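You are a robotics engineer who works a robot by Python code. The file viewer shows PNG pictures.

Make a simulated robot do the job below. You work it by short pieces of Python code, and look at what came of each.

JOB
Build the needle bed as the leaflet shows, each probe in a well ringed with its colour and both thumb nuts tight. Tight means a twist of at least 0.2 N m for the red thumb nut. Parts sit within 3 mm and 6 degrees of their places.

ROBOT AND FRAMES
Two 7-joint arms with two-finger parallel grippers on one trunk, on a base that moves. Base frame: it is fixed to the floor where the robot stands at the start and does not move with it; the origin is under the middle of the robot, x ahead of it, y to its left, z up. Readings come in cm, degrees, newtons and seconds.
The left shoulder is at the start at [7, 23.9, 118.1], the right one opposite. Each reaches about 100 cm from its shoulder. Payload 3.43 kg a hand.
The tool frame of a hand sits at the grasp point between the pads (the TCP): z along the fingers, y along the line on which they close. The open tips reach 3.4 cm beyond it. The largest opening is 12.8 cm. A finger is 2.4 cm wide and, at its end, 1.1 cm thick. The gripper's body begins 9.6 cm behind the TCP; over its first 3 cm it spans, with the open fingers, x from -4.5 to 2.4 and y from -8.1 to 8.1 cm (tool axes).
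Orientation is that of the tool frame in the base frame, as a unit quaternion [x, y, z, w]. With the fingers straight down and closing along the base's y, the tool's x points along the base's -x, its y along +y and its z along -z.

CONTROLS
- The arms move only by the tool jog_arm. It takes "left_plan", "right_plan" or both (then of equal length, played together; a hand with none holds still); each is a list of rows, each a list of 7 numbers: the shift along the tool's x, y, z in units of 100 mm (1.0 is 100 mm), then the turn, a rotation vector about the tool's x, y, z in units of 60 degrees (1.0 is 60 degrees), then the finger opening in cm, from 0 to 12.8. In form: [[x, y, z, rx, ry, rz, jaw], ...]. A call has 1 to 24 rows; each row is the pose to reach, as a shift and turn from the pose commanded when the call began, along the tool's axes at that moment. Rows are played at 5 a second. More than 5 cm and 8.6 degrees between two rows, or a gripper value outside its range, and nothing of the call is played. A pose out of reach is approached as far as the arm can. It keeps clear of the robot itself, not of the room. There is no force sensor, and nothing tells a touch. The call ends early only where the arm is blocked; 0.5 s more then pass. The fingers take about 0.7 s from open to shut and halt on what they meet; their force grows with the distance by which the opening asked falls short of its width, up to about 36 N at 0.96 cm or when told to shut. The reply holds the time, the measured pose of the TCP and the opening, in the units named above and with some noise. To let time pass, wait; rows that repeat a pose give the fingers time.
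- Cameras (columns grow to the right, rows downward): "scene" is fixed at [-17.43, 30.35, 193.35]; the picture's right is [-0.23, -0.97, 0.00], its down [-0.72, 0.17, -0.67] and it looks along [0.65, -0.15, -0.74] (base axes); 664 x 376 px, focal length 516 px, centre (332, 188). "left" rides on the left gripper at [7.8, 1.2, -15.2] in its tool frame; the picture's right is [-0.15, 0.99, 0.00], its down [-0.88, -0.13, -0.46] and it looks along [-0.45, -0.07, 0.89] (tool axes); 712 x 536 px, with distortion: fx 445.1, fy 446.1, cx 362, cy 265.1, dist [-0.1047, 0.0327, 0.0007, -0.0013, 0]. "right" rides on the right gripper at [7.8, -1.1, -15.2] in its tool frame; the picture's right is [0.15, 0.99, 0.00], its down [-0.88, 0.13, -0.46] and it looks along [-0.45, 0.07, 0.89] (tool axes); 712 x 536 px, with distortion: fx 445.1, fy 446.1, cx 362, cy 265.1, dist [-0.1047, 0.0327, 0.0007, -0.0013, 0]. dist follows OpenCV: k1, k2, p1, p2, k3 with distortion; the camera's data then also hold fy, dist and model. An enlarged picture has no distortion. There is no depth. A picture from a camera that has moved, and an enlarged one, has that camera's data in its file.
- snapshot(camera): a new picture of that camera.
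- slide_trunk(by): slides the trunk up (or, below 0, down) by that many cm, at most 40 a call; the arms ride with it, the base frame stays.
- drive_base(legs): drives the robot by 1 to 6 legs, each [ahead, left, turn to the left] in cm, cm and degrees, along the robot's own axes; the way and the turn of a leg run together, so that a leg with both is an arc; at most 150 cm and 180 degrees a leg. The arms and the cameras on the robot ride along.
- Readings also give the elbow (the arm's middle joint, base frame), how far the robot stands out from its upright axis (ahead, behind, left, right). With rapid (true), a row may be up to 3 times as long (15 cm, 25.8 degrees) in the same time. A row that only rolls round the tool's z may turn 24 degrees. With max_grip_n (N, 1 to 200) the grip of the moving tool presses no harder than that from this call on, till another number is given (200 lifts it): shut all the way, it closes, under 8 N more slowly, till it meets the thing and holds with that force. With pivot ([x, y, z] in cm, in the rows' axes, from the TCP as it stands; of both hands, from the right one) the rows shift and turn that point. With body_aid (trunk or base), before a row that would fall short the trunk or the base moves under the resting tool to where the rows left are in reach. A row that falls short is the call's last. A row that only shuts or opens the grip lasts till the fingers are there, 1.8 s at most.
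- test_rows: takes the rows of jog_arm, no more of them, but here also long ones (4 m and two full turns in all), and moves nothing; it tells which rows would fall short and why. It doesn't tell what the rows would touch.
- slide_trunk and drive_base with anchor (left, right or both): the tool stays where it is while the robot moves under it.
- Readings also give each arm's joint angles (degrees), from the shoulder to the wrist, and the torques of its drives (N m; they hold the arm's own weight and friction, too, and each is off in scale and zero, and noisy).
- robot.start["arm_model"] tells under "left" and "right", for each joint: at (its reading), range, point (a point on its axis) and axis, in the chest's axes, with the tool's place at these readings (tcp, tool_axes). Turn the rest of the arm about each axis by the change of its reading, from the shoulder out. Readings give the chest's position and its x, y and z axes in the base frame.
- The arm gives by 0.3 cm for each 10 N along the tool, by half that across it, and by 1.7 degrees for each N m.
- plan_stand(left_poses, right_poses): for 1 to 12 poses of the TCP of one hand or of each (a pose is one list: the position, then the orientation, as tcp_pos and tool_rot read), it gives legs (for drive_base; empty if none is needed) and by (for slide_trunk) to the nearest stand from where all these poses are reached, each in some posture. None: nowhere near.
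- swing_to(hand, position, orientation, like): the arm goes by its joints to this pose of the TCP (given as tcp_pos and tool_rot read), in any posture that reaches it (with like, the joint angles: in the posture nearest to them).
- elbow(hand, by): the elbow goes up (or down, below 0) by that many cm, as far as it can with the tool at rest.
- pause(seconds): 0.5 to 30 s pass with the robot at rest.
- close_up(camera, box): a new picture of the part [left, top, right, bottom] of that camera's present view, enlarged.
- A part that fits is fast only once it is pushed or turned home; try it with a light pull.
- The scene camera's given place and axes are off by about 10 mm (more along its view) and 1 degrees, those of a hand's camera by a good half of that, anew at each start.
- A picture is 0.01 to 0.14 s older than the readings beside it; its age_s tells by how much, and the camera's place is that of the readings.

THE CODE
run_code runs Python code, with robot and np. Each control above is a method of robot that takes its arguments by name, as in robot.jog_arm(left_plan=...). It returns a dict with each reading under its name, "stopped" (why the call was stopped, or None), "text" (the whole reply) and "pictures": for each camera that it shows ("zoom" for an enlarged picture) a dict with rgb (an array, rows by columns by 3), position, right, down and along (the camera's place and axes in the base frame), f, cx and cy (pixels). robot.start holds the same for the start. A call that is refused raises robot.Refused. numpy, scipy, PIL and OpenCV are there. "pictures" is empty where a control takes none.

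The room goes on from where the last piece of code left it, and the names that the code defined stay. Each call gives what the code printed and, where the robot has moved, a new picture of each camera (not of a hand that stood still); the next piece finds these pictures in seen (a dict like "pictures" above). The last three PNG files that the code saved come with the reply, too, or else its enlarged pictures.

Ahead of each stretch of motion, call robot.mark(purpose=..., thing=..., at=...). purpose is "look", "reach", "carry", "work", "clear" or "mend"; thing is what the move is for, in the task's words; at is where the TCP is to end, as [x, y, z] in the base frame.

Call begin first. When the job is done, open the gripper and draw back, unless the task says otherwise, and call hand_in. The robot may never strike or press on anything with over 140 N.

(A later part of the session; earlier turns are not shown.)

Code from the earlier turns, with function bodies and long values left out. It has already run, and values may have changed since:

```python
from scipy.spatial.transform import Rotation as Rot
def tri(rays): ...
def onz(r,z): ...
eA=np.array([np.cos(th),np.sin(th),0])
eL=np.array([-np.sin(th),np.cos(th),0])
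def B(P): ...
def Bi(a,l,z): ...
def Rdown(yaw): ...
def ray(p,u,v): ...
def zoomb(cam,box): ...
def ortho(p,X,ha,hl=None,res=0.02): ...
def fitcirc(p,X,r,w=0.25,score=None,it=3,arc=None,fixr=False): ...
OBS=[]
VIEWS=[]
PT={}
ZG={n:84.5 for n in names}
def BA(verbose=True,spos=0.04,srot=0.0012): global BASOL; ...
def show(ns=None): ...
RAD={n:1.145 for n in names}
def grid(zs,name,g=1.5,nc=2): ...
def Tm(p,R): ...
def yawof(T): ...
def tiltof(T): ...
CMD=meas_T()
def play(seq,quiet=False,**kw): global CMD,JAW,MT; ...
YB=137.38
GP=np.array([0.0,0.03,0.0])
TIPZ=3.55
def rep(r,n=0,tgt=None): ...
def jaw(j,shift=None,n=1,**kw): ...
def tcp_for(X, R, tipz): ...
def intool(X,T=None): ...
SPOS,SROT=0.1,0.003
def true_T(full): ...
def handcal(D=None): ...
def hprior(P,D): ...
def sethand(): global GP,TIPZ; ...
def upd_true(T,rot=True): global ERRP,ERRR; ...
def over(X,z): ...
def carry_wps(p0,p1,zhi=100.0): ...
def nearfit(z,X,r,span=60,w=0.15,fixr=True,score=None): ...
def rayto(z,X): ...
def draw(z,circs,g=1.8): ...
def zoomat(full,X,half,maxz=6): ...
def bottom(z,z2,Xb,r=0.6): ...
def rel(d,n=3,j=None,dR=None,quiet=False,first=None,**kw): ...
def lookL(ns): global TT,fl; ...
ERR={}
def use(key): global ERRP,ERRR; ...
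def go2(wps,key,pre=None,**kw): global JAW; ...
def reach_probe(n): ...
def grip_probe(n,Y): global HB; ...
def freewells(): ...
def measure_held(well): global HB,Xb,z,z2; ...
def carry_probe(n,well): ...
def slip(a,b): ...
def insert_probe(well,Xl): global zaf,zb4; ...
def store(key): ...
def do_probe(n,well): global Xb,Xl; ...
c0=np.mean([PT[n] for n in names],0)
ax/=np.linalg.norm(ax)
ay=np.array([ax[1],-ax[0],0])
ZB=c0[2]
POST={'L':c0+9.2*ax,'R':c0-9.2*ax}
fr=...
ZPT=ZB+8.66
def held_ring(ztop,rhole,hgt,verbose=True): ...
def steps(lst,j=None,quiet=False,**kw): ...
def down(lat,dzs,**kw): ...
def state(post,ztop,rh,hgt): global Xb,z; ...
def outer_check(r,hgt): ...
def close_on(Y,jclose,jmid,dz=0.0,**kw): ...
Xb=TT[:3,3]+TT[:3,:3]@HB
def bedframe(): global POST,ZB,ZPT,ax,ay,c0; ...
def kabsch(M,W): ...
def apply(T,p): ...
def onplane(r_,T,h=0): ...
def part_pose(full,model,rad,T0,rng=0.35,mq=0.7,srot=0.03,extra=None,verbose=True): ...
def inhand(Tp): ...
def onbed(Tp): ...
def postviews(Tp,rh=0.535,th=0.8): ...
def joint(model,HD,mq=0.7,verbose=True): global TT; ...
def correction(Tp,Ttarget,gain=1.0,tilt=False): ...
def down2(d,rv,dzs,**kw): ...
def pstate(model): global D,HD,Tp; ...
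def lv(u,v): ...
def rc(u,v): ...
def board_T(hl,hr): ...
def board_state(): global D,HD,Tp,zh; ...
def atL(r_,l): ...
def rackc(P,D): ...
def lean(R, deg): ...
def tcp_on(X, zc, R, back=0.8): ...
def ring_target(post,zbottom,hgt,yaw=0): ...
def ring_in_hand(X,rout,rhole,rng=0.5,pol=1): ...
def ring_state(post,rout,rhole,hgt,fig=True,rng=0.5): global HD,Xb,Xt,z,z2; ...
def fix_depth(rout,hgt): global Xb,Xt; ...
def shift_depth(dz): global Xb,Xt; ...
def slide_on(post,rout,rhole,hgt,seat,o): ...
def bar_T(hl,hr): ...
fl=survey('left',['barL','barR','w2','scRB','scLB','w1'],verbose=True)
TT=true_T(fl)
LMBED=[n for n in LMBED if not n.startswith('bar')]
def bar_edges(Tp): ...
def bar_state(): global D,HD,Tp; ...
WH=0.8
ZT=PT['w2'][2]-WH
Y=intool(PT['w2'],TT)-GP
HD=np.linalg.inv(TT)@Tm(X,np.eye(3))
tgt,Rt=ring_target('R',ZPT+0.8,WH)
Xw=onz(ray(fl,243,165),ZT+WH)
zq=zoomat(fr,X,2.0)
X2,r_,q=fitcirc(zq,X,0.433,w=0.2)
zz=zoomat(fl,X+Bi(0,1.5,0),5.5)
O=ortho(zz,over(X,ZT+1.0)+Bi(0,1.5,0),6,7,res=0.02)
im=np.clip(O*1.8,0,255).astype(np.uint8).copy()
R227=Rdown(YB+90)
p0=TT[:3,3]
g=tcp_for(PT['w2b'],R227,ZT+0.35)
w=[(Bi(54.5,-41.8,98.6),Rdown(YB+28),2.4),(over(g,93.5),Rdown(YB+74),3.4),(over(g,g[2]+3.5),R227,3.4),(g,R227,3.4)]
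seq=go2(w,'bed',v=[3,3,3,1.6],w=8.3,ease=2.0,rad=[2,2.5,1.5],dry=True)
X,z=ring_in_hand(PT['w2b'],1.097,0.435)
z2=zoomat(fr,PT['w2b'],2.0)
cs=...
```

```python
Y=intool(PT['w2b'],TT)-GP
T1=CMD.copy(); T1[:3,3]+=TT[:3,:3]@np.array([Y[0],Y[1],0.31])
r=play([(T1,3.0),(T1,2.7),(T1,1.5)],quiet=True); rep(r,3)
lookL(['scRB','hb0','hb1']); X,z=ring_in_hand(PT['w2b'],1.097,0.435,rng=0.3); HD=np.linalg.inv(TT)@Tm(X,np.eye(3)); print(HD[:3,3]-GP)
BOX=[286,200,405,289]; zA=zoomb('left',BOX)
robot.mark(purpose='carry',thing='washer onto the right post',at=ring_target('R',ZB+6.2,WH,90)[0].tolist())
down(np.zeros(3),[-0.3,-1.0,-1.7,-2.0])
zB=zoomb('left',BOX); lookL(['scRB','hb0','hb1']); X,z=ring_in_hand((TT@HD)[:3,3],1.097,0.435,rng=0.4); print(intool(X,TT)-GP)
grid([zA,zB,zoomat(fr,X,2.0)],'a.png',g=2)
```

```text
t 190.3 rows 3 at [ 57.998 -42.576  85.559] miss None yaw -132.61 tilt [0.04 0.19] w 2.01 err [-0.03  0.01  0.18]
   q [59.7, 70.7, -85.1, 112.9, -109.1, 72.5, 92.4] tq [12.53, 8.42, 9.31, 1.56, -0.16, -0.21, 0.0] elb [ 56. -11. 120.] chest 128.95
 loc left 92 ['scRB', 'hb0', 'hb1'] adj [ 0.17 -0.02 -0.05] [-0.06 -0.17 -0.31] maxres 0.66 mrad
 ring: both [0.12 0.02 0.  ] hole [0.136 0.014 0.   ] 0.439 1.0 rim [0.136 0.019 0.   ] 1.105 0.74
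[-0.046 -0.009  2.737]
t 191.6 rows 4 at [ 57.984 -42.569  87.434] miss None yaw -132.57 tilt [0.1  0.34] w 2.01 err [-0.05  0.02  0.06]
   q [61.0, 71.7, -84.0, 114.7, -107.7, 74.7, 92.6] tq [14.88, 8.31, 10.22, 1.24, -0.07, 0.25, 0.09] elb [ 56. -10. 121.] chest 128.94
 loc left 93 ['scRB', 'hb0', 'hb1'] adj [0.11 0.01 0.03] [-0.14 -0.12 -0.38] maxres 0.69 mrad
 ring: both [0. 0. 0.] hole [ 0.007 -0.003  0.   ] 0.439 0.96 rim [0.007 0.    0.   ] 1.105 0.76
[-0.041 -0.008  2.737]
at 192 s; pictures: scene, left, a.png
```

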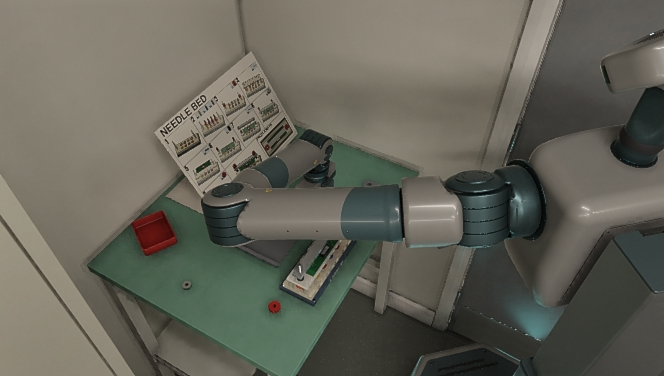

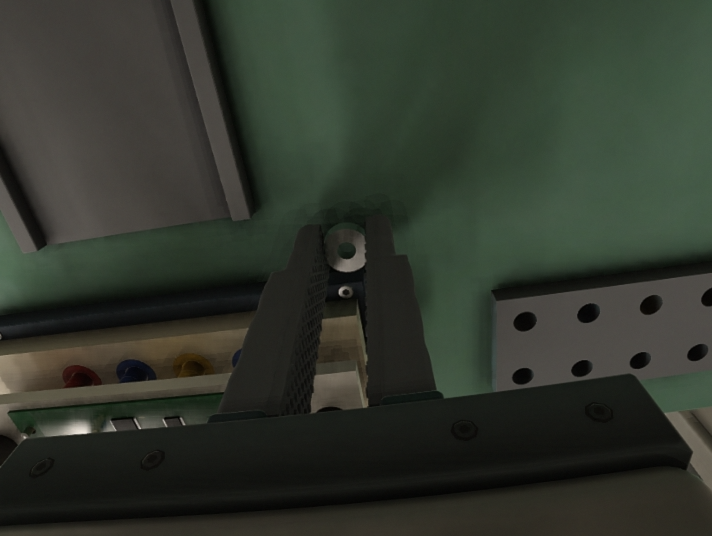

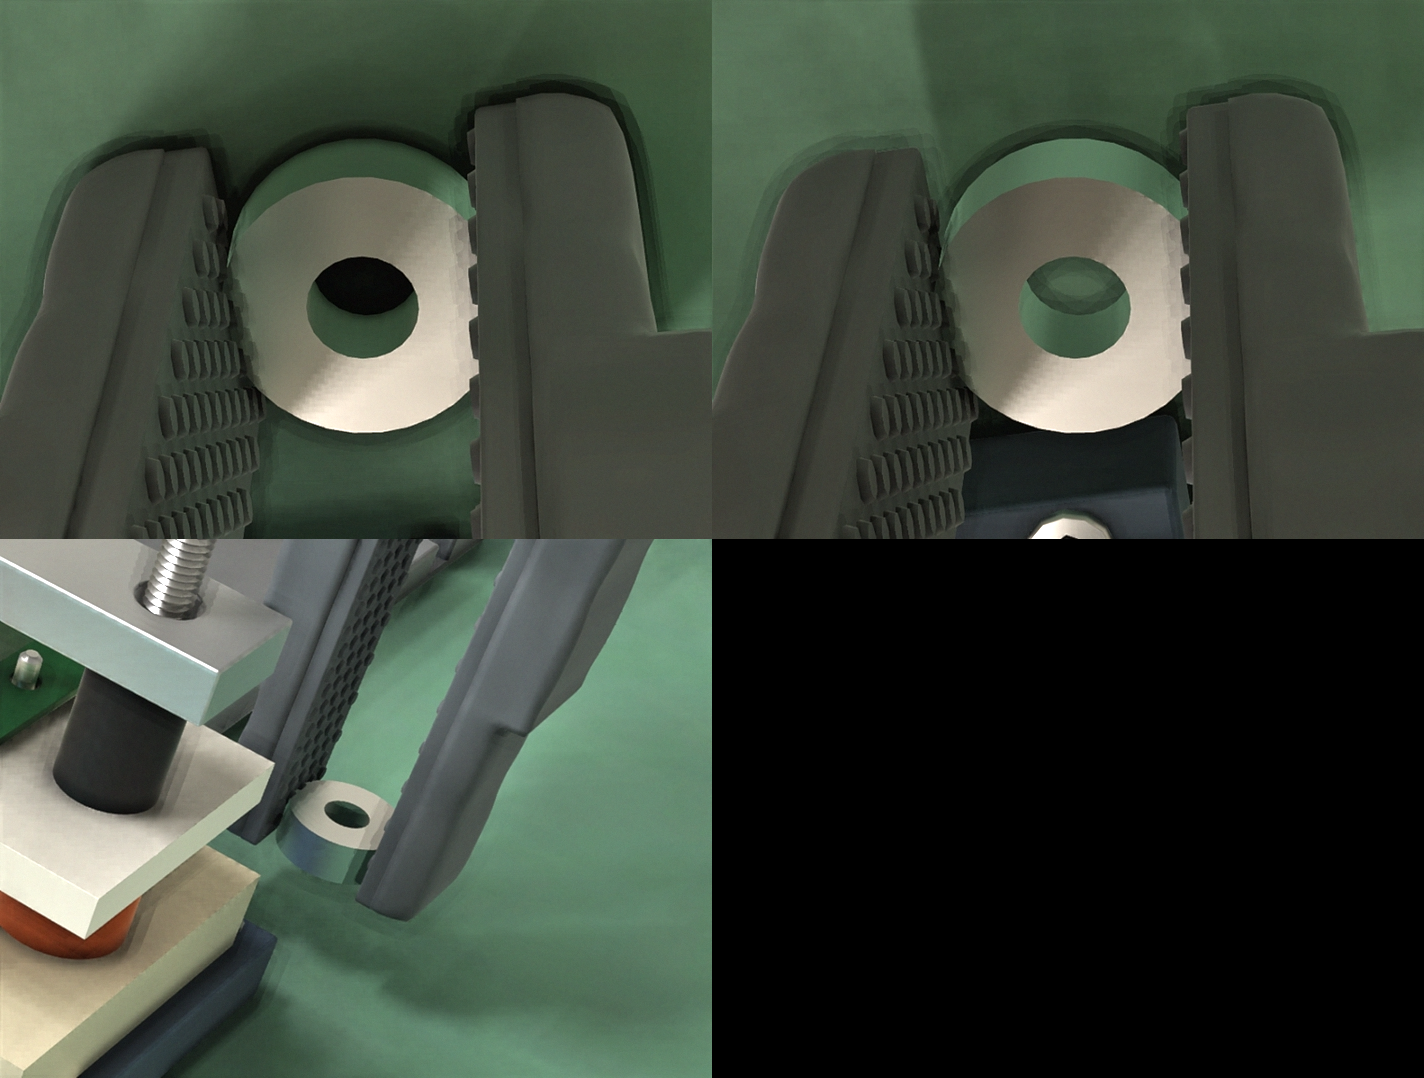

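```python
def refit():
    global TT
    BA(spos=SPOS,srot=SROT,verbose=False)
    bad=np.abs(BASOL['e']).max(1)>0.0008
    print('dropped',[(o['name'],o['v']) for o,b in zip(OBS,bad) if b])
    if bad.any():
        OBS[:]=[o for o,b in zip(OBS,bad) if not b]; BA(spos=SPOS,srot=SROT,verbose=False)
    sethand(); bedframe(); fr['adj']=VIEWS[fr['vid']]['adj']
    if 'adj' in VIEWS[fl['vid']]: fl['adj']=VIEWS[fl['vid']]['adj']
    TT=true_T(fl)
ZG['w2b']=82.76; refit(); show(['scRB','scRF','scLB','scLF','hb0','hf0','w1','nut1'])
for k in 'LR': PT['top'+k]=over(POST[k],ZPT)
HD[:3,3]=intool(X,TT) if False else HD[:3,3]
HD[:3,:3]=R227.as_matrix().T@(Rot.from_matrix(R227.as_matrix()@HD[:3,:3])).as_matrix()
PST='R'; Tt=Tm(over(POST['R'],ZPT+0.7+WH),np.eye(3))@np.linalg.inv(HD); tgt,Rt=Tt[:3,3],Rot.from_matrix(Tt[:3,:3]); print(B(tgt),yawof(Tt),tiltof(Tt))
p0=TT[:3,3]
w=[(over(p0,tgt[2]+1.6),Rt,None),(over(tgt,tgt[2]+1.7),Rt,None),(tgt,Rt,None)]
go2(w,'bed',v=[2.2,2.0,1.0],ease=2.2,rad=[2.5,1.3])
o=ring_state('R',1.1,0.437,WH,rng=0.3)
```

```text
dropped []
hand [-0.013  0.011  3.384  0.092]
bed [ 50.431 -31.505  85.059] 137.39511511226692
scRB [ 54.948 -41.992  83.521] +- [0.029 0.028 0.067]
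scRF [ 45.958 -42.005  83.518] +- [0.03  0.029 0.067]
scLB [ 54.868 -21.074  83.721] +- [0.047 0.142 0.348]
scLF [ 45.915 -21.     83.527] +- [0.031 0.031 0.066]
hb0 [ 51.46  -51.499  83.238] +- [0.031 0.03  0.068]
hf0 [ 47.457 -51.504  83.236] +- [0.032 0.031 0.07 ]
w1 [75.983 -9.375 82.844] +- [0.039 0.043 0.07 ]
nut1 [ 53.38  -14.874  83.546] +- [0.032 0.033 0.067]
[ 50.503 -40.72   97.956] -132.92427651480028 [0.113 0.028]
t 194.7 rows 13 at [ 50.665 -40.703  98.009] miss [0.162 0.017 0.053] yaw -132.61 tilt [0.12 0.27] w 2.01 err [0.11 0.07 0.15]
   q [66.8, 77.1, -78.2, 133.3, -101.3, 85.9, 103.9] tq [11.32, 6.92, 9.49, 0.61, -0.28, 0.04, 0.11] elb [ 55.  -7. 125.] chest 129.35
 loc left 94 ['scLB', 'scRB', 'hb0', 'hf0', 'hb1', 'hf1', 'hb2', 'hf2'] adj [-0.11  0.02 -0.1 ] [-0.03  0.08  0.15] maxres 0.56 mrad
 ring: both [0.04 0.   0.  ] hole [ 0.026 -0.022  0.   ] 0.438 0.97 rim [ 0.026 -0.016  0.   ] 1.103 0.7
 bottom off/height over bed [0.053 0.027 9.327] lean [ 0.06 -0.28] in tool [-0.02 -0.01  2.74]
at 195 s; pictures: scene, left, a.png
```

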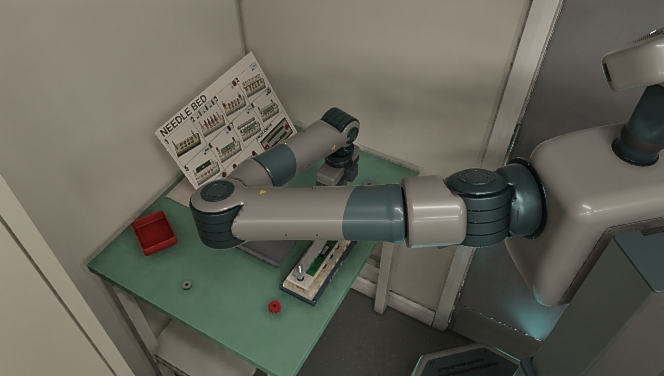

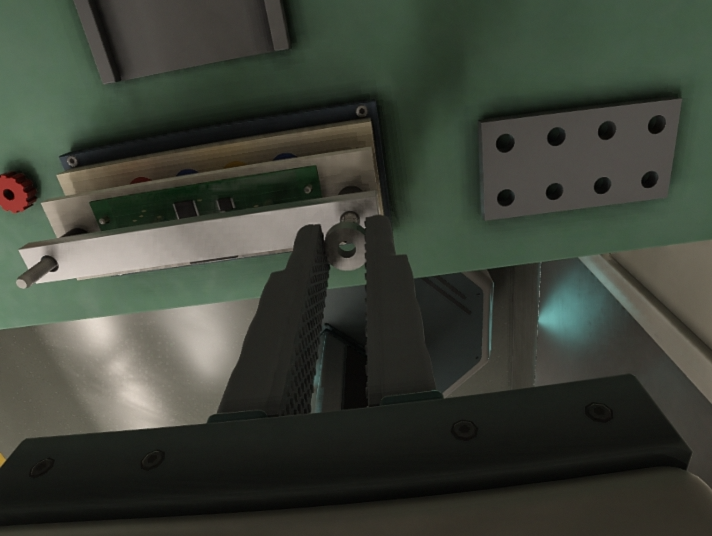

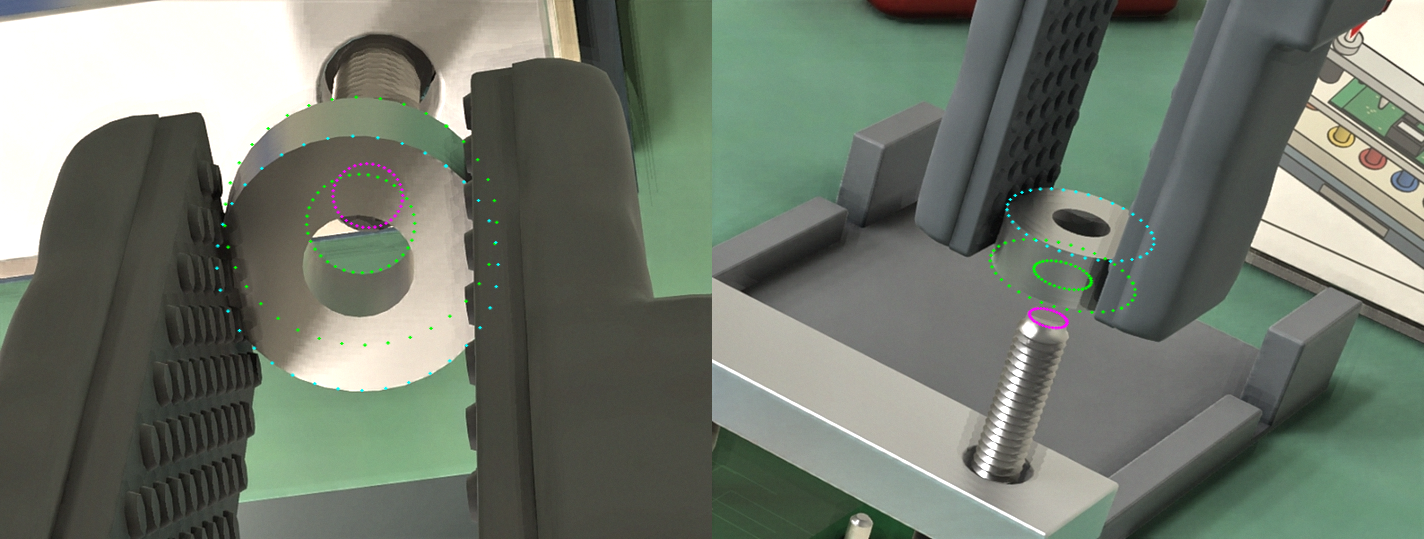

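```python
ZT=PT['w1'][2]-WH
def ring_state2(post,rout,rhole,hgt,rng=0.2,fig=True,useR=True):
    global HD,Xt,Xb,z,z2
    lookL(LMBED); Xp=(TT@HD)[:3,3]; Xt,z=ring_in_hand(Xp,rout,rhole,rng=rng)
    z2=zoomat(fr,Xt-[0,0,0.6],2.0)
    if useR:
        Xr,r_,q=fitcirc(z2,Xt,rhole,w=0.22); Xr,r_,q=fitcirc(z2,Xr,rhole,w=0.1)
        X3,e=tri([rayto(z,Xt),rayto(z2,Xr)]); print(' stereo',B(X3-Xt),'gap',round(2*e[0],3),'r',round(r_,3),'q',round(q,2))
        if q>0.7 and e[0]<0.03 and abs(r_-rhole)<0.03: Xt=X3
    HD[:3,3]=intool(Xt,TT)
    Xb=Xt-hgt*(TT@HD)[:3,2]; o=B(Xb-over(POST[post],ZB)); print(' bottom off/height over bed',o,'lean',np.degrees([(TT@HD)[:3,2]@eA,(TT@HD)[:3,2]@eL]).round(2),'in tool',(HD[:3,3]-GP).round(2))
    cs=[(Xb,rout,(0,255,0)),(Xt,rout,(0,255,255)),(Xt,rhole,(0,255,255)),(over(POST[post],ZPT),0.29,(255,0,255))]
    if fig: grid([draw(z,cs,2),draw(z2,cs,2)],'a.png',g=1)
    return o
o=ring_state2('R',1.1,0.437,WH)
h=o[2]-8.66-0.15
down(-Bi(o[0],o[1],0)*0.7,[0.5*h,h])
o=ring_state2('R',1.1,0.437,WH)
```

```text
loc left 95 ['scLB', 'scRB', 'hb0', 'hf0', 'hb1', 'hf1', 'hb2', 'hf2'] adj [-0.11  0.02 -0.1 ] [-0.03  0.08  0.15] maxres 0.56 mrad
 ring: both [-0.02 -0.02  0.  ] hole [-0.006 -0.01   0.   ] 0.439 0.96 rim [-0.007 -0.003  0.   ] 1.103 0.71
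 stereo [0.008 0.003 0.022] gap 0.011 r 0.431 q 1.0
 bottom off/height over bed [0.05  0.019 9.349] lean [ 0.06 -0.28] in tool [-0.02 -0.    2.71]
t 195.5 rows 2 at [ 50.509 -40.77   97.359] miss None yaw -132.53 tilt [0.06 0.38] w 2.01 err [-0.02  0.02  0.04]
   q [66.2, 76.8, -78.5, 133.2, -102.1, 85.4, 104.1] tq [11.0, 6.75, 9.33, 1.84, -0.21, 0.06, 0.1] elb [ 55.  -7. 125.] chest 129.35
 loc left 96 ['scLB', 'scRB', 'hb0', 'hf0', 'hb1', 'hf1', 'hb2', 'hf2'] adj [-0.05 -0.01  0.01] [-0.05 -0.02  0.08] maxres 0.51 mrad
 ring: both [0. 0. 0.] hole [ 0.01  -0.004  0.   ] 0.438 0.97 rim [ 0.008 -0.003  0.   ] 1.1 0.72
 stereo [-0.003 -0.    -0.008] gap 0.003 r 0.431 q 1.0
 bottom off/height over bed [-0.025 -0.091  8.789] lean [ 0.07 -0.3 ] in tool [-0.02 -0.    2.72]
at 195 s; pictures: scene, left, a.png
```

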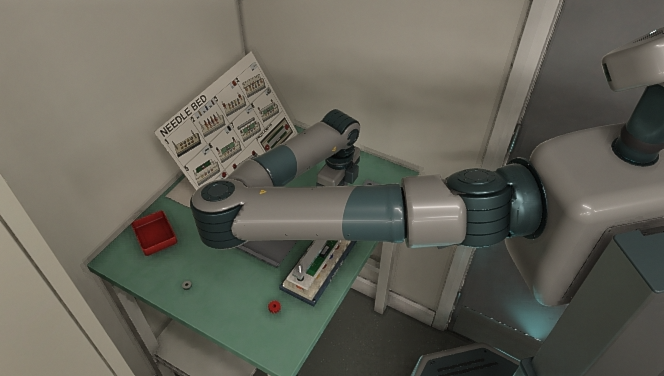

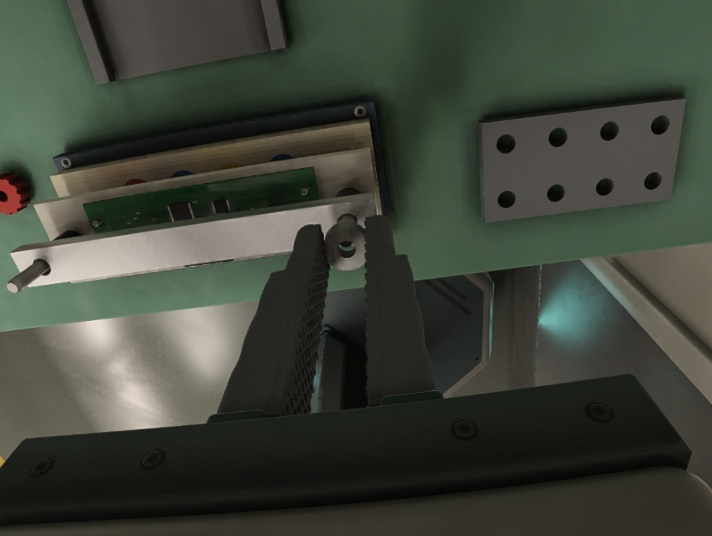

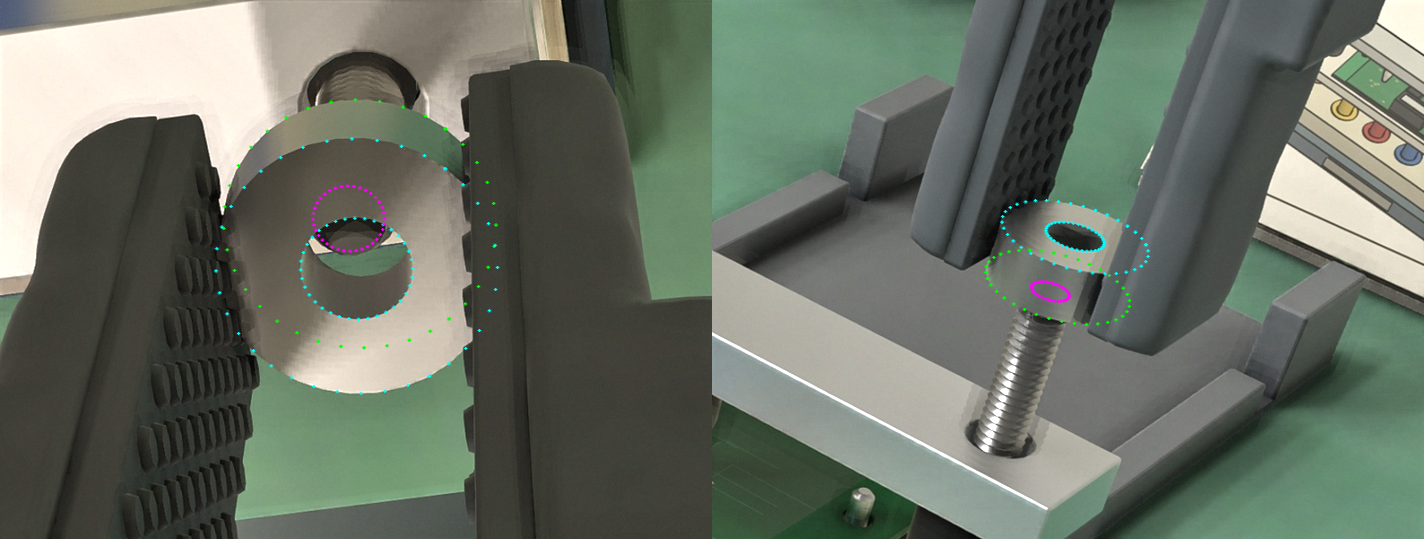

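```python
down(Bi(0.02,0.10,0),[0.03,0.25,0.6,1.0])
y0=HD[:3,3].copy()
o=ring_state2('R',1.1,0.437,WH,useR=False)
if o[2]<8.0 and np.linalg.norm(HD[:3,3]-y0)<0.05:
    h=o[2]-6.2-0.02
    down(-Bi(o[0],o[1],0)*0.6,[0.2*h,0.6*h,0.9*h,h])
    o=ring_state2('R',1.1,0.437,WH,useR=False)
```

```text
t 196.7 rows 4 at [ 50.348 -40.678  96.452] miss None yaw -132.55 tilt [0.02 0.22] w 2.01 err [-0.2   0.01  0.14]
   q [65.0, 76.8, -79.0, 133.0, -103.3, 84.3, 104.0] tq [11.42, 6.92, 9.15, 1.48, -0.19, 0.17, 0.14] elb [ 55.  -8. 125.] chest 129.35
 loc left 97 ['scLB', 'scRB', 'hb0', 'hf0', 'hb1', 'hf1', 'hb2', 'hf2'] adj [ 0.02  0.01 -0.  ] [ 0.1  -0.01  0.1 ] maxres 0.68 mrad
 ring: both [0. 0. 0.] hole [ 0.001 -0.006  0.   ] 0.436 0.91 rim [-0.     0.002  0.   ] 1.101 0.71
 bottom off/height over bed [-0.081  0.048  7.859] lean [ 0.01 -0.25] in tool [-0.02  0.    2.72]
t 197.8 rows 4 at [ 50.421 -40.673  94.732] miss None yaw -132.57 tilt [0.03 0.29] w 2.01 err [-0.17  0.05  0.05]
   q [63.2, 76.3, -79.9, 132.0, -105.4, 82.7, 103.9] tq [11.75, 7.56, 8.39, 2.12, -0.31, 0.08, 0.09] elb [ 55.  -8. 124.] chest 129.35
 loc left 98 ['scLB', 'scRB', 'hb0', 'hf0', 'hb1', 'hf1', 'hb2', 'hf2'] adj [ 0.05 -0.01  0.06] [ 0.08 -0.05  0.15] maxres 0.78 mrad
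 ring: both [-0.02 -0.    0.  ] hole [ 0.024 -0.003  0.   ] 0.419 0.68 rim [0.004 0.001 0.   ] 1.099 0.69
 bottom off/height over bed [0.02  0.009 6.2  ] lean [-0.   -0.28] in tool [-0.02  0.    2.72]
at 198 s; pictures: scene, left, a.png
```

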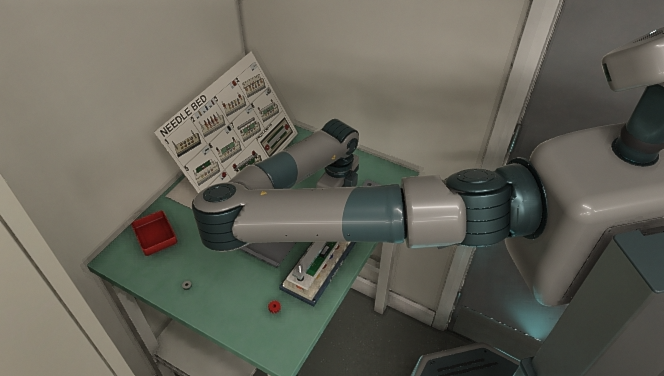

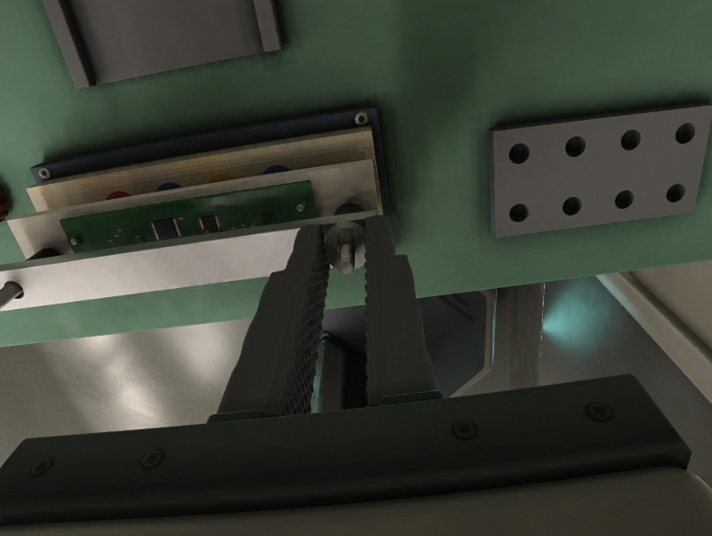

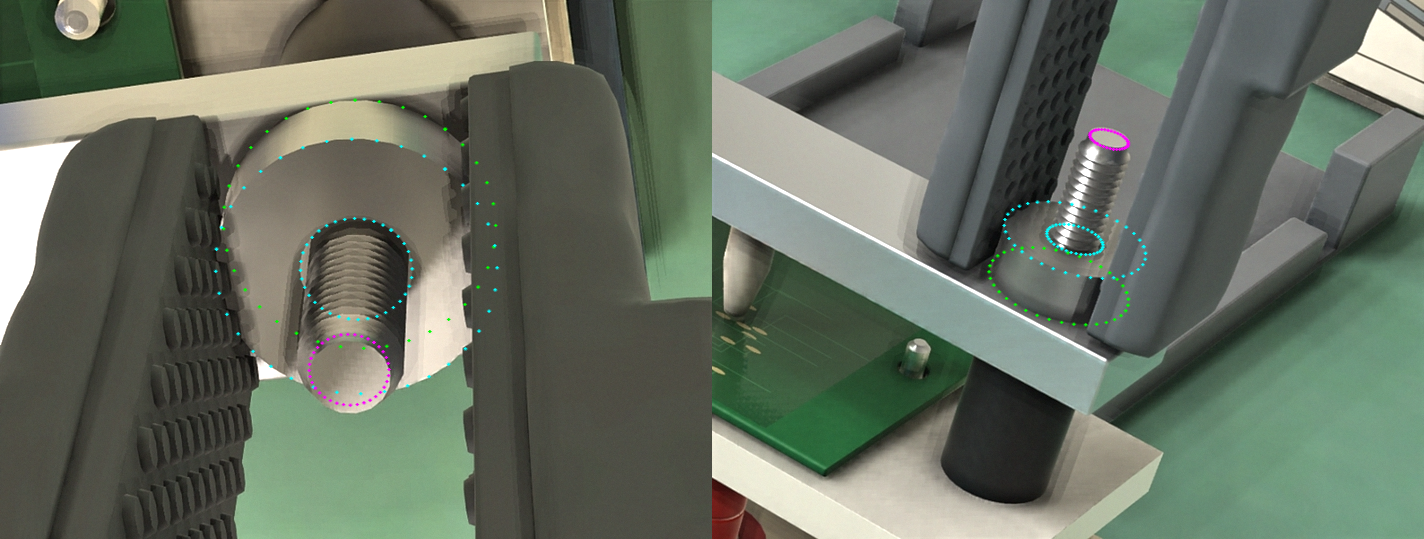

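```python
store('bed2')
p0=TT[:3,3]; g=tcp_for(PT['w1'],R227,ZT+0.35)
robot.mark(purpose='clear',thing='washer on the right post',at=over(p0,99).tolist())
jaw(3.4)
robot.mark(purpose='reach',thing='second washer',at=g.tolist())
w=[(over(p0,99.3),None,3.4),(Bi(60,-29,98.5),R227,3.4),(over(g,g[2]+6),R227,3.4),(g,R227,3.4)]
ERR['left2']=(ERR['left'][0],ERR['bed2'][1])
go2(w,'left2',v=[2.5,4.5,4.3,1.8],ease=2.2,rad=[2.0,3,3])
lookL(['w1','nut1','scLB']); store('left2'); print(intool(PT['w1'],TT)-GP)
X,z=ring_in_hand(PT['w1'],1.097,0.435)
z2=zoomat(fr,PT['w1'],2.0)
cs=[(apply(TT,GP+[sx*1.19,s*1.79,TIPZ]),0.02,(255,0,0)) for s in (1,-1) for sx in (1,-1)]+[(PT['w1']-[0,0,0.8],1.097,(0,255,0))]
grid([draw(z,cs,2),draw(z2,cs,2),zoomat(fr,over(POST['R'],ZB+7),2)['rgb']*1.7],'a.png',g=1)
```

```text
t 198.3 rows 1 at [ 50.53  -40.768  94.824] miss None yaw -132.94 tilt [-0.08  0.17] w 3.4 err [-0.06 -0.05  0.15]
   q [63.2, 76.2, -79.8, 131.8, -105.3, 82.7, 103.3] tq [12.59, 8.12, 9.83, 1.99, -0.16, 0.1, -0.01] elb [ 55.  -8. 124.] chest 129.35
t 202.2 rows 17 at [75.947 -9.457 85.547] miss [-0.05  -0.093 -0.231] yaw -133.05 tilt [ 0.22 -0.15] w 3.4 err [-0.06 -0.04 -0.18]
   q [54.0, 92.0, -89.1, 77.0, -79.6, 55.9, 29.0] tq [5.49, 16.34, 8.69, -2.11, -0.13, 0.01, 0.08] elb [ 50.   2. 128.] chest 128.62
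 loc left 99 ['w1'] adj [-0.03 -0.05  0.01] [-0.05 -0.01  0.02] maxres 0.02 mrad
[ 0.083 -0.164  2.716]
 ring: both [-0.02 -0.    0.  ] hole [-0.     0.001  0.   ] 0.436 0.99 rim [ 0.001 -0.     0.   ] 1.093 0.97
at 202 s; pictures: scene, left, a.png
```

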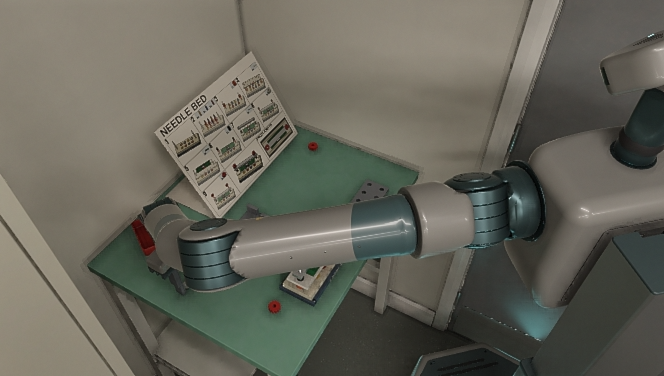

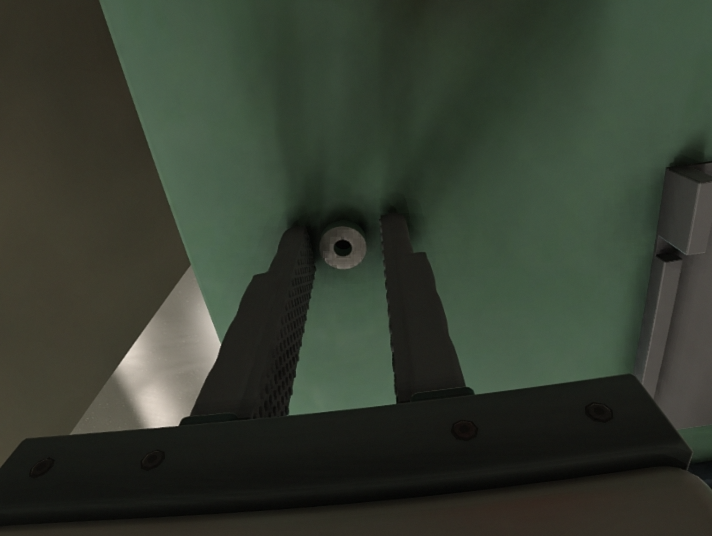

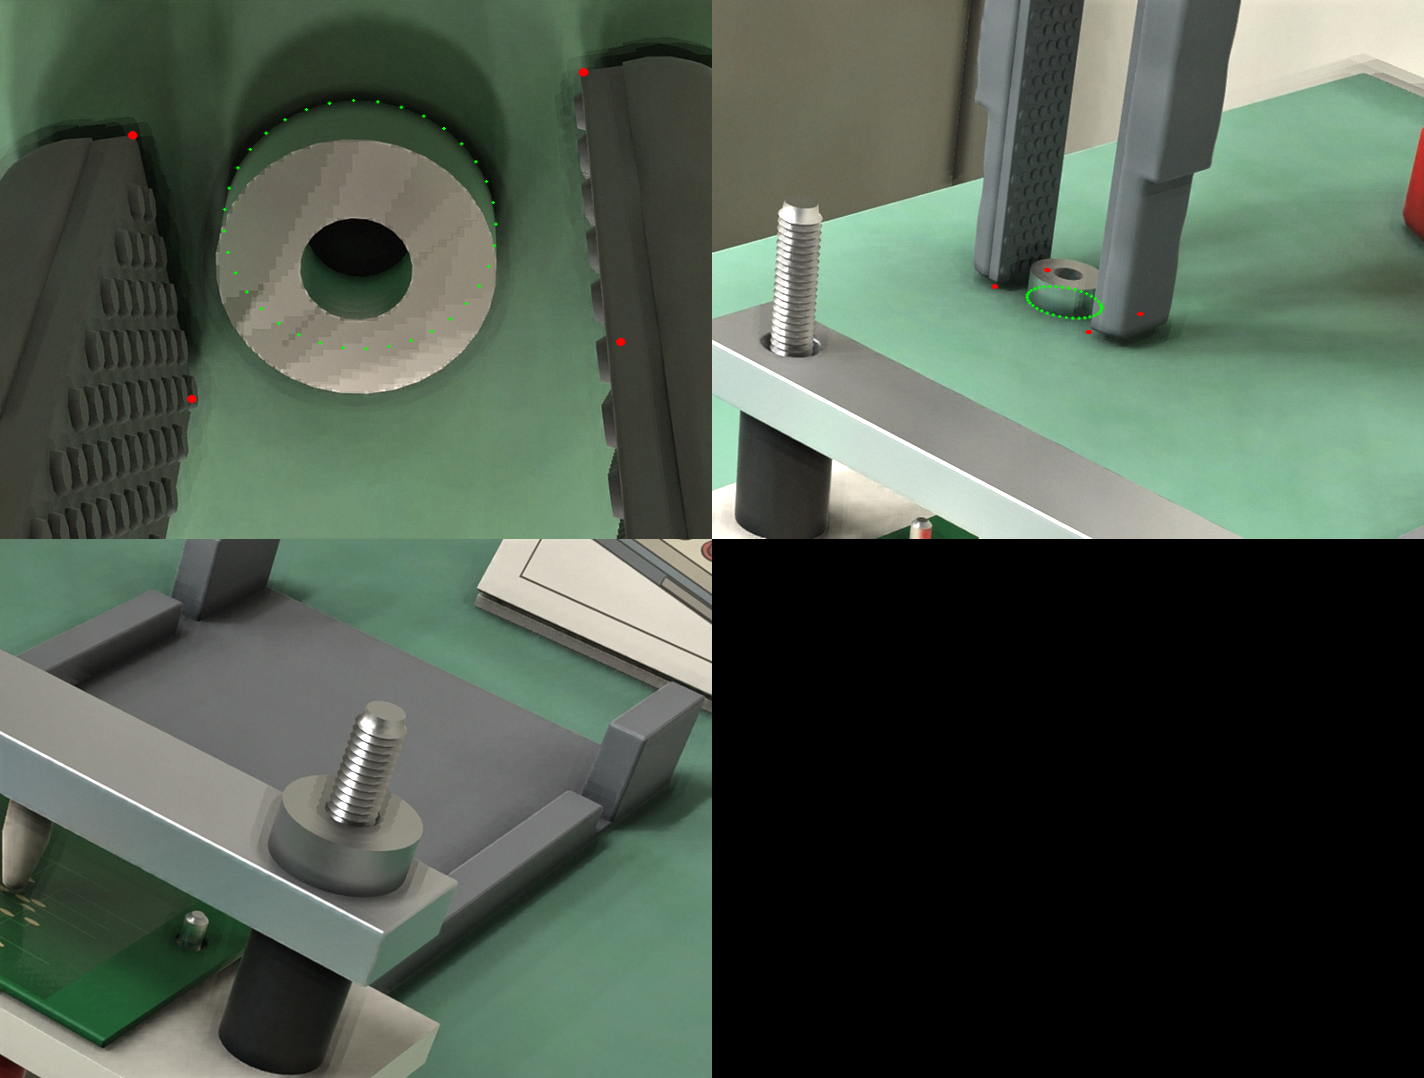

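```python
Y=intool(PT['w1'],TT)-GP
close_on([0,Y[1],0],1.5,2.8,dz=0.13)
LMBED=[n for n in LMBED if n!='w1']
lookL(['w1']); X,z=ring_in_hand(PT['w1'],1.098,0.436,rng=0.3); HD=np.linalg.inv(TT)@Tm(X,np.eye(3)); print(HD[:3,3]-GP)
OBS[:]=[o for o in OBS if o['v']!=fl['vid']]
PST='L'; Tt=Tm(over(POST['L'],ZPT+0.65+WH),np.eye(3))@np.linalg.inv(HD); tgt,Rt=Tt[:3,3],Rot.from_matrix(Tt[:3,:3])
robot.mark(purpose='carry',thing='washer onto the left post',at=(tgt-[0,0,3.1]).tolist())
p0=TT[:3,3]
w=[(over(p0,p0[2]+6),None,None),(Bi(55.5,-19.7,tgt[2]+1.7),Rt,None),(over(tgt,tgt[2]+1.7),Rt,None),(tgt,Rt,None)]
go2(w,'bed2',v=[2.2,2.8,2.2,1.0],ease=2.5,rad=[3,3,1.3])
o=ring_state2('L',1.1,0.437,WH,rng=0.3)
```

```text
t 202.8 rows 2 at [75.985 -9.279 85.559] miss None yaw -133.11 tilt [ 0.2  -0.17] w 2.07 err [-0.02 -0.03 -0.04]
   q [53.9, 91.9, -89.2, 76.6, -79.3, 55.9, 28.6] tq [6.38, 16.31, 8.84, -2.1, -0.12, 0.27, 0.07] elb [ 50.   2. 128.] chest 128.62
 loc left 100 ['w1'] adj [-0.04 -0.06  0.01] [-0.06 -0.01  0.02] maxres 0.02 mrad
 ring: both [-0.02 -0.    0.  ] hole [-0.003 -0.001  0.   ] 0.437 0.99 rim [-0.001  0.004  0.   ] 1.097 0.79
[0.044 0.001 2.731]
t 207.0 rows 18 at [ 50.391 -22.231  97.869] miss [ 0.014  0.052 -0.03 ] yaw -133.57 tilt [-0.05 -0.35] w 2.07 err [-0.09  0.07  0.07]
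   q [63.3, 107.8, -85.1, 138.2, -100.2, 70.1, 79.2] tq [0.38, 9.05, 9.01, 0.86, -0.23, 0.05, 0.01] elb [ 42.   9. 133.] chest 128.7
 loc left 101 ['scLB', 'scRB', 'nut1'] adj [-0.01 -0.05  0.01] [0.06 0.06 0.02] maxres 2.1 mrad
 ring: both [0.02 0.02 0.  ] hole [ 0.004 -0.001  0.   ] 0.437 0.98 rim [0.005 0.004 0.   ] 1.099 0.78
 stereo [-0.06   0.057 -0.026] gap 0.137 r 0.327 q 0.57
 bottom off/height over bed [0.003 0.028 9.289] lean [0.21 0.05] in tool [ 0.05 -0.01  2.73]
at 207 s; pictures: scene, left, a.png
```

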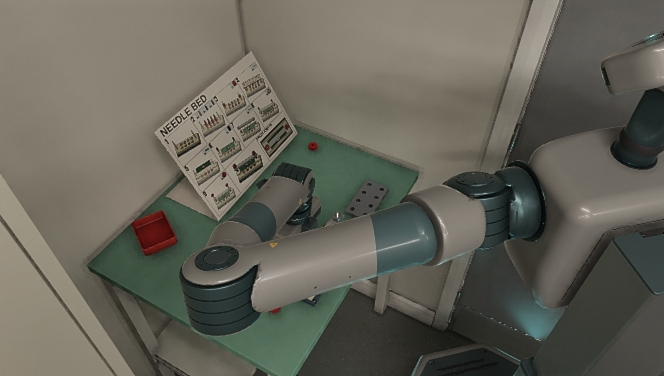

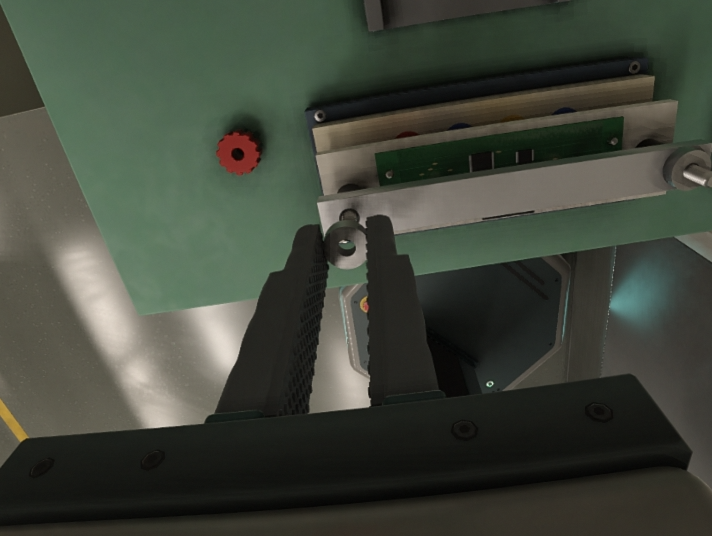

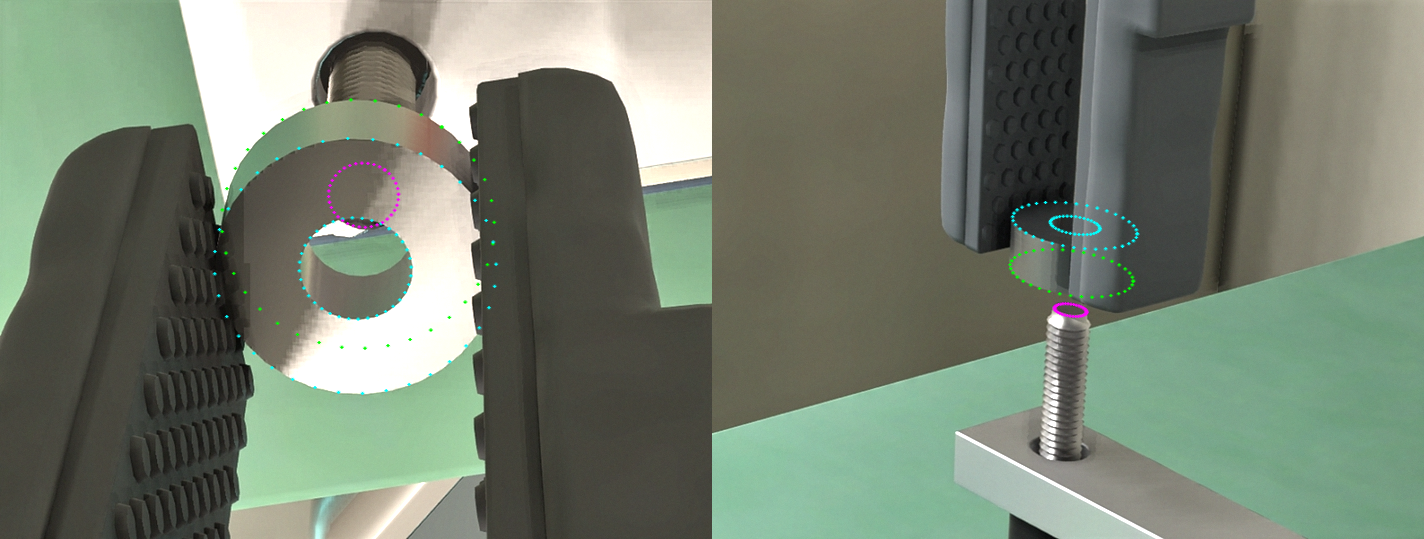

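```python
PT['scLB']=over(c0+10.5*ax+4.5*ay,PT['scLF'][2]); print(B(PT['scLB']))
o=ring_state2('L',1.1,0.437,WH,useR=False,fig=False)
h=o[2]-8.66-0.14
down(-Bi(o[0],o[1],0)*0.7,[0.5*h,h])
o=ring_state2('L',1.1,0.437,WH,useR=False,fig=False)
assert np.hypot(o[0],o[1])<0.2
down(-Bi(o[0],o[1],0)*0.9,[0.03,0.25,0.6,1.0])
y0=HD[:3,3].copy()
o=ring_state2('L',1.1,0.437,WH,useR=False)
if o[2]<8.0 and np.linalg.norm(HD[:3,3]-y0)<0.05:
    h=o[2]-6.2-0.02
    down(-Bi(o[0],o[1],0)*0.6,[0.2*h,0.6*h,0.9*h,h])
    o=ring_state2('L',1.1,0.437,WH,useR=False)
zn=zoomat(fl,PT['nut1'],2.0); zn2=zoomat(fr,PT['nut1'],2.0); grid([zn,zn2],'b.png',g=2)
```

```text
[ 54.913 -20.998  83.527]
 loc left 102 ['scLB', 'scRB', 'nut1'] adj [-0.  0.  0.] [0.01 0.01 0.02] maxres 0.12 mrad
 ring: both [-0.02 -0.02  0.  ] hole [-0.003 -0.007  0.   ] 0.437 0.94 rim [-0.002 -0.001  0.   ] 1.098 0.77
 bottom off/height over bed [0.002 0.047 9.285] lean [0.21 0.12] in tool [0.05 0.   2.73]
t 207.8 rows 2 at [ 50.422 -22.054  97.309] miss None yaw -133.56 tilt [-0.04 -0.29] w 2.07 err [-0.06  0.28 -0.  ]
   q [62.9, 107.6, -85.8, 137.9, -101.0, 69.4, 79.3] tq [0.48, 9.41, 8.25, 0.37, -0.24, 0.1, 0.15] elb [ 42.   8. 133.] chest 128.7
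 loc left 103 ['scLB', 'scRB', 'nut1'] adj [-0.02 -0.05  0.02] [-0.06 -0.01  0.02] maxres 0.1 mrad
 ring: both [0. 0. 0.] hole [0.005 0.002 0.   ] 0.437 0.94 rim [0.006 0.008 0.   ] 1.098 0.79
 bottom off/height over bed [0.001 0.161 8.744] lean [0.24 0.11] in tool [ 0.05 -0.    2.73]
t 209.3 rows 4 at [ 50.354 -22.344  96.455] miss None yaw -133.56 tilt [ 0.2  -0.42] w 2.07 err [-0.13  0.13  0.14]
   q [62.2, 106.6, -87.0, 137.8, -103.1, 68.0, 80.6] tq [1.25, 9.14, 8.34, 2.34, 0.14, -0.63, 0.12] elb [ 42.   8. 133.] chest 128.7
 loc left 104 ['scLB', 'scRB', 'nut1'] adj [ 0.   -0.   -0.15] [0.07 0.03 0.03] maxres 0.07 mrad
 ring: both [-0.02 -0.    0.  ] hole [ 0.004 -0.006  0.   ] 0.434 0.87 rim [0.002 0.006 0.   ] 1.096 0.78
 bottom off/height over bed [-0.012 -0.06   7.712] lean [-0.07  0.13] in tool [ 0.04 -0.    2.73]
t 210.4 rows 4 at [ 50.228 -22.179  94.907] miss None yaw -133.61 tilt [ 0.25 -0.4 ] w 2.07 err [-0.26  0.26  0.09]
   q [61.1, 105.9, -88.9, 137.3, -105.4, 66.0, 81.5] tq [0.81, 8.61, 7.81, 2.37, 0.09, -0.44, 0.19] elb [ 43.   7. 133.] chest 128.7
 loc left 105 ['scLB', 'scRB', 'nut1'] adj [ 0.05 -0.08 -0.01] [ 0.02 -0.07  0.12] maxres 0.14 mrad
 ring: both [-0.02 -0.    0.  ] hole [-0.02   0.016  0.   ] 0.439 0.59 rim [0.005 0.001 0.   ] 1.096 0.81
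 bottom off/height over bed [-0.09  -0.011  6.297] lean [-0.16  0.22] in tool [ 0.03 -0.01  2.73]
at 210 s; pictures: scene, left, a.png, b.png
```

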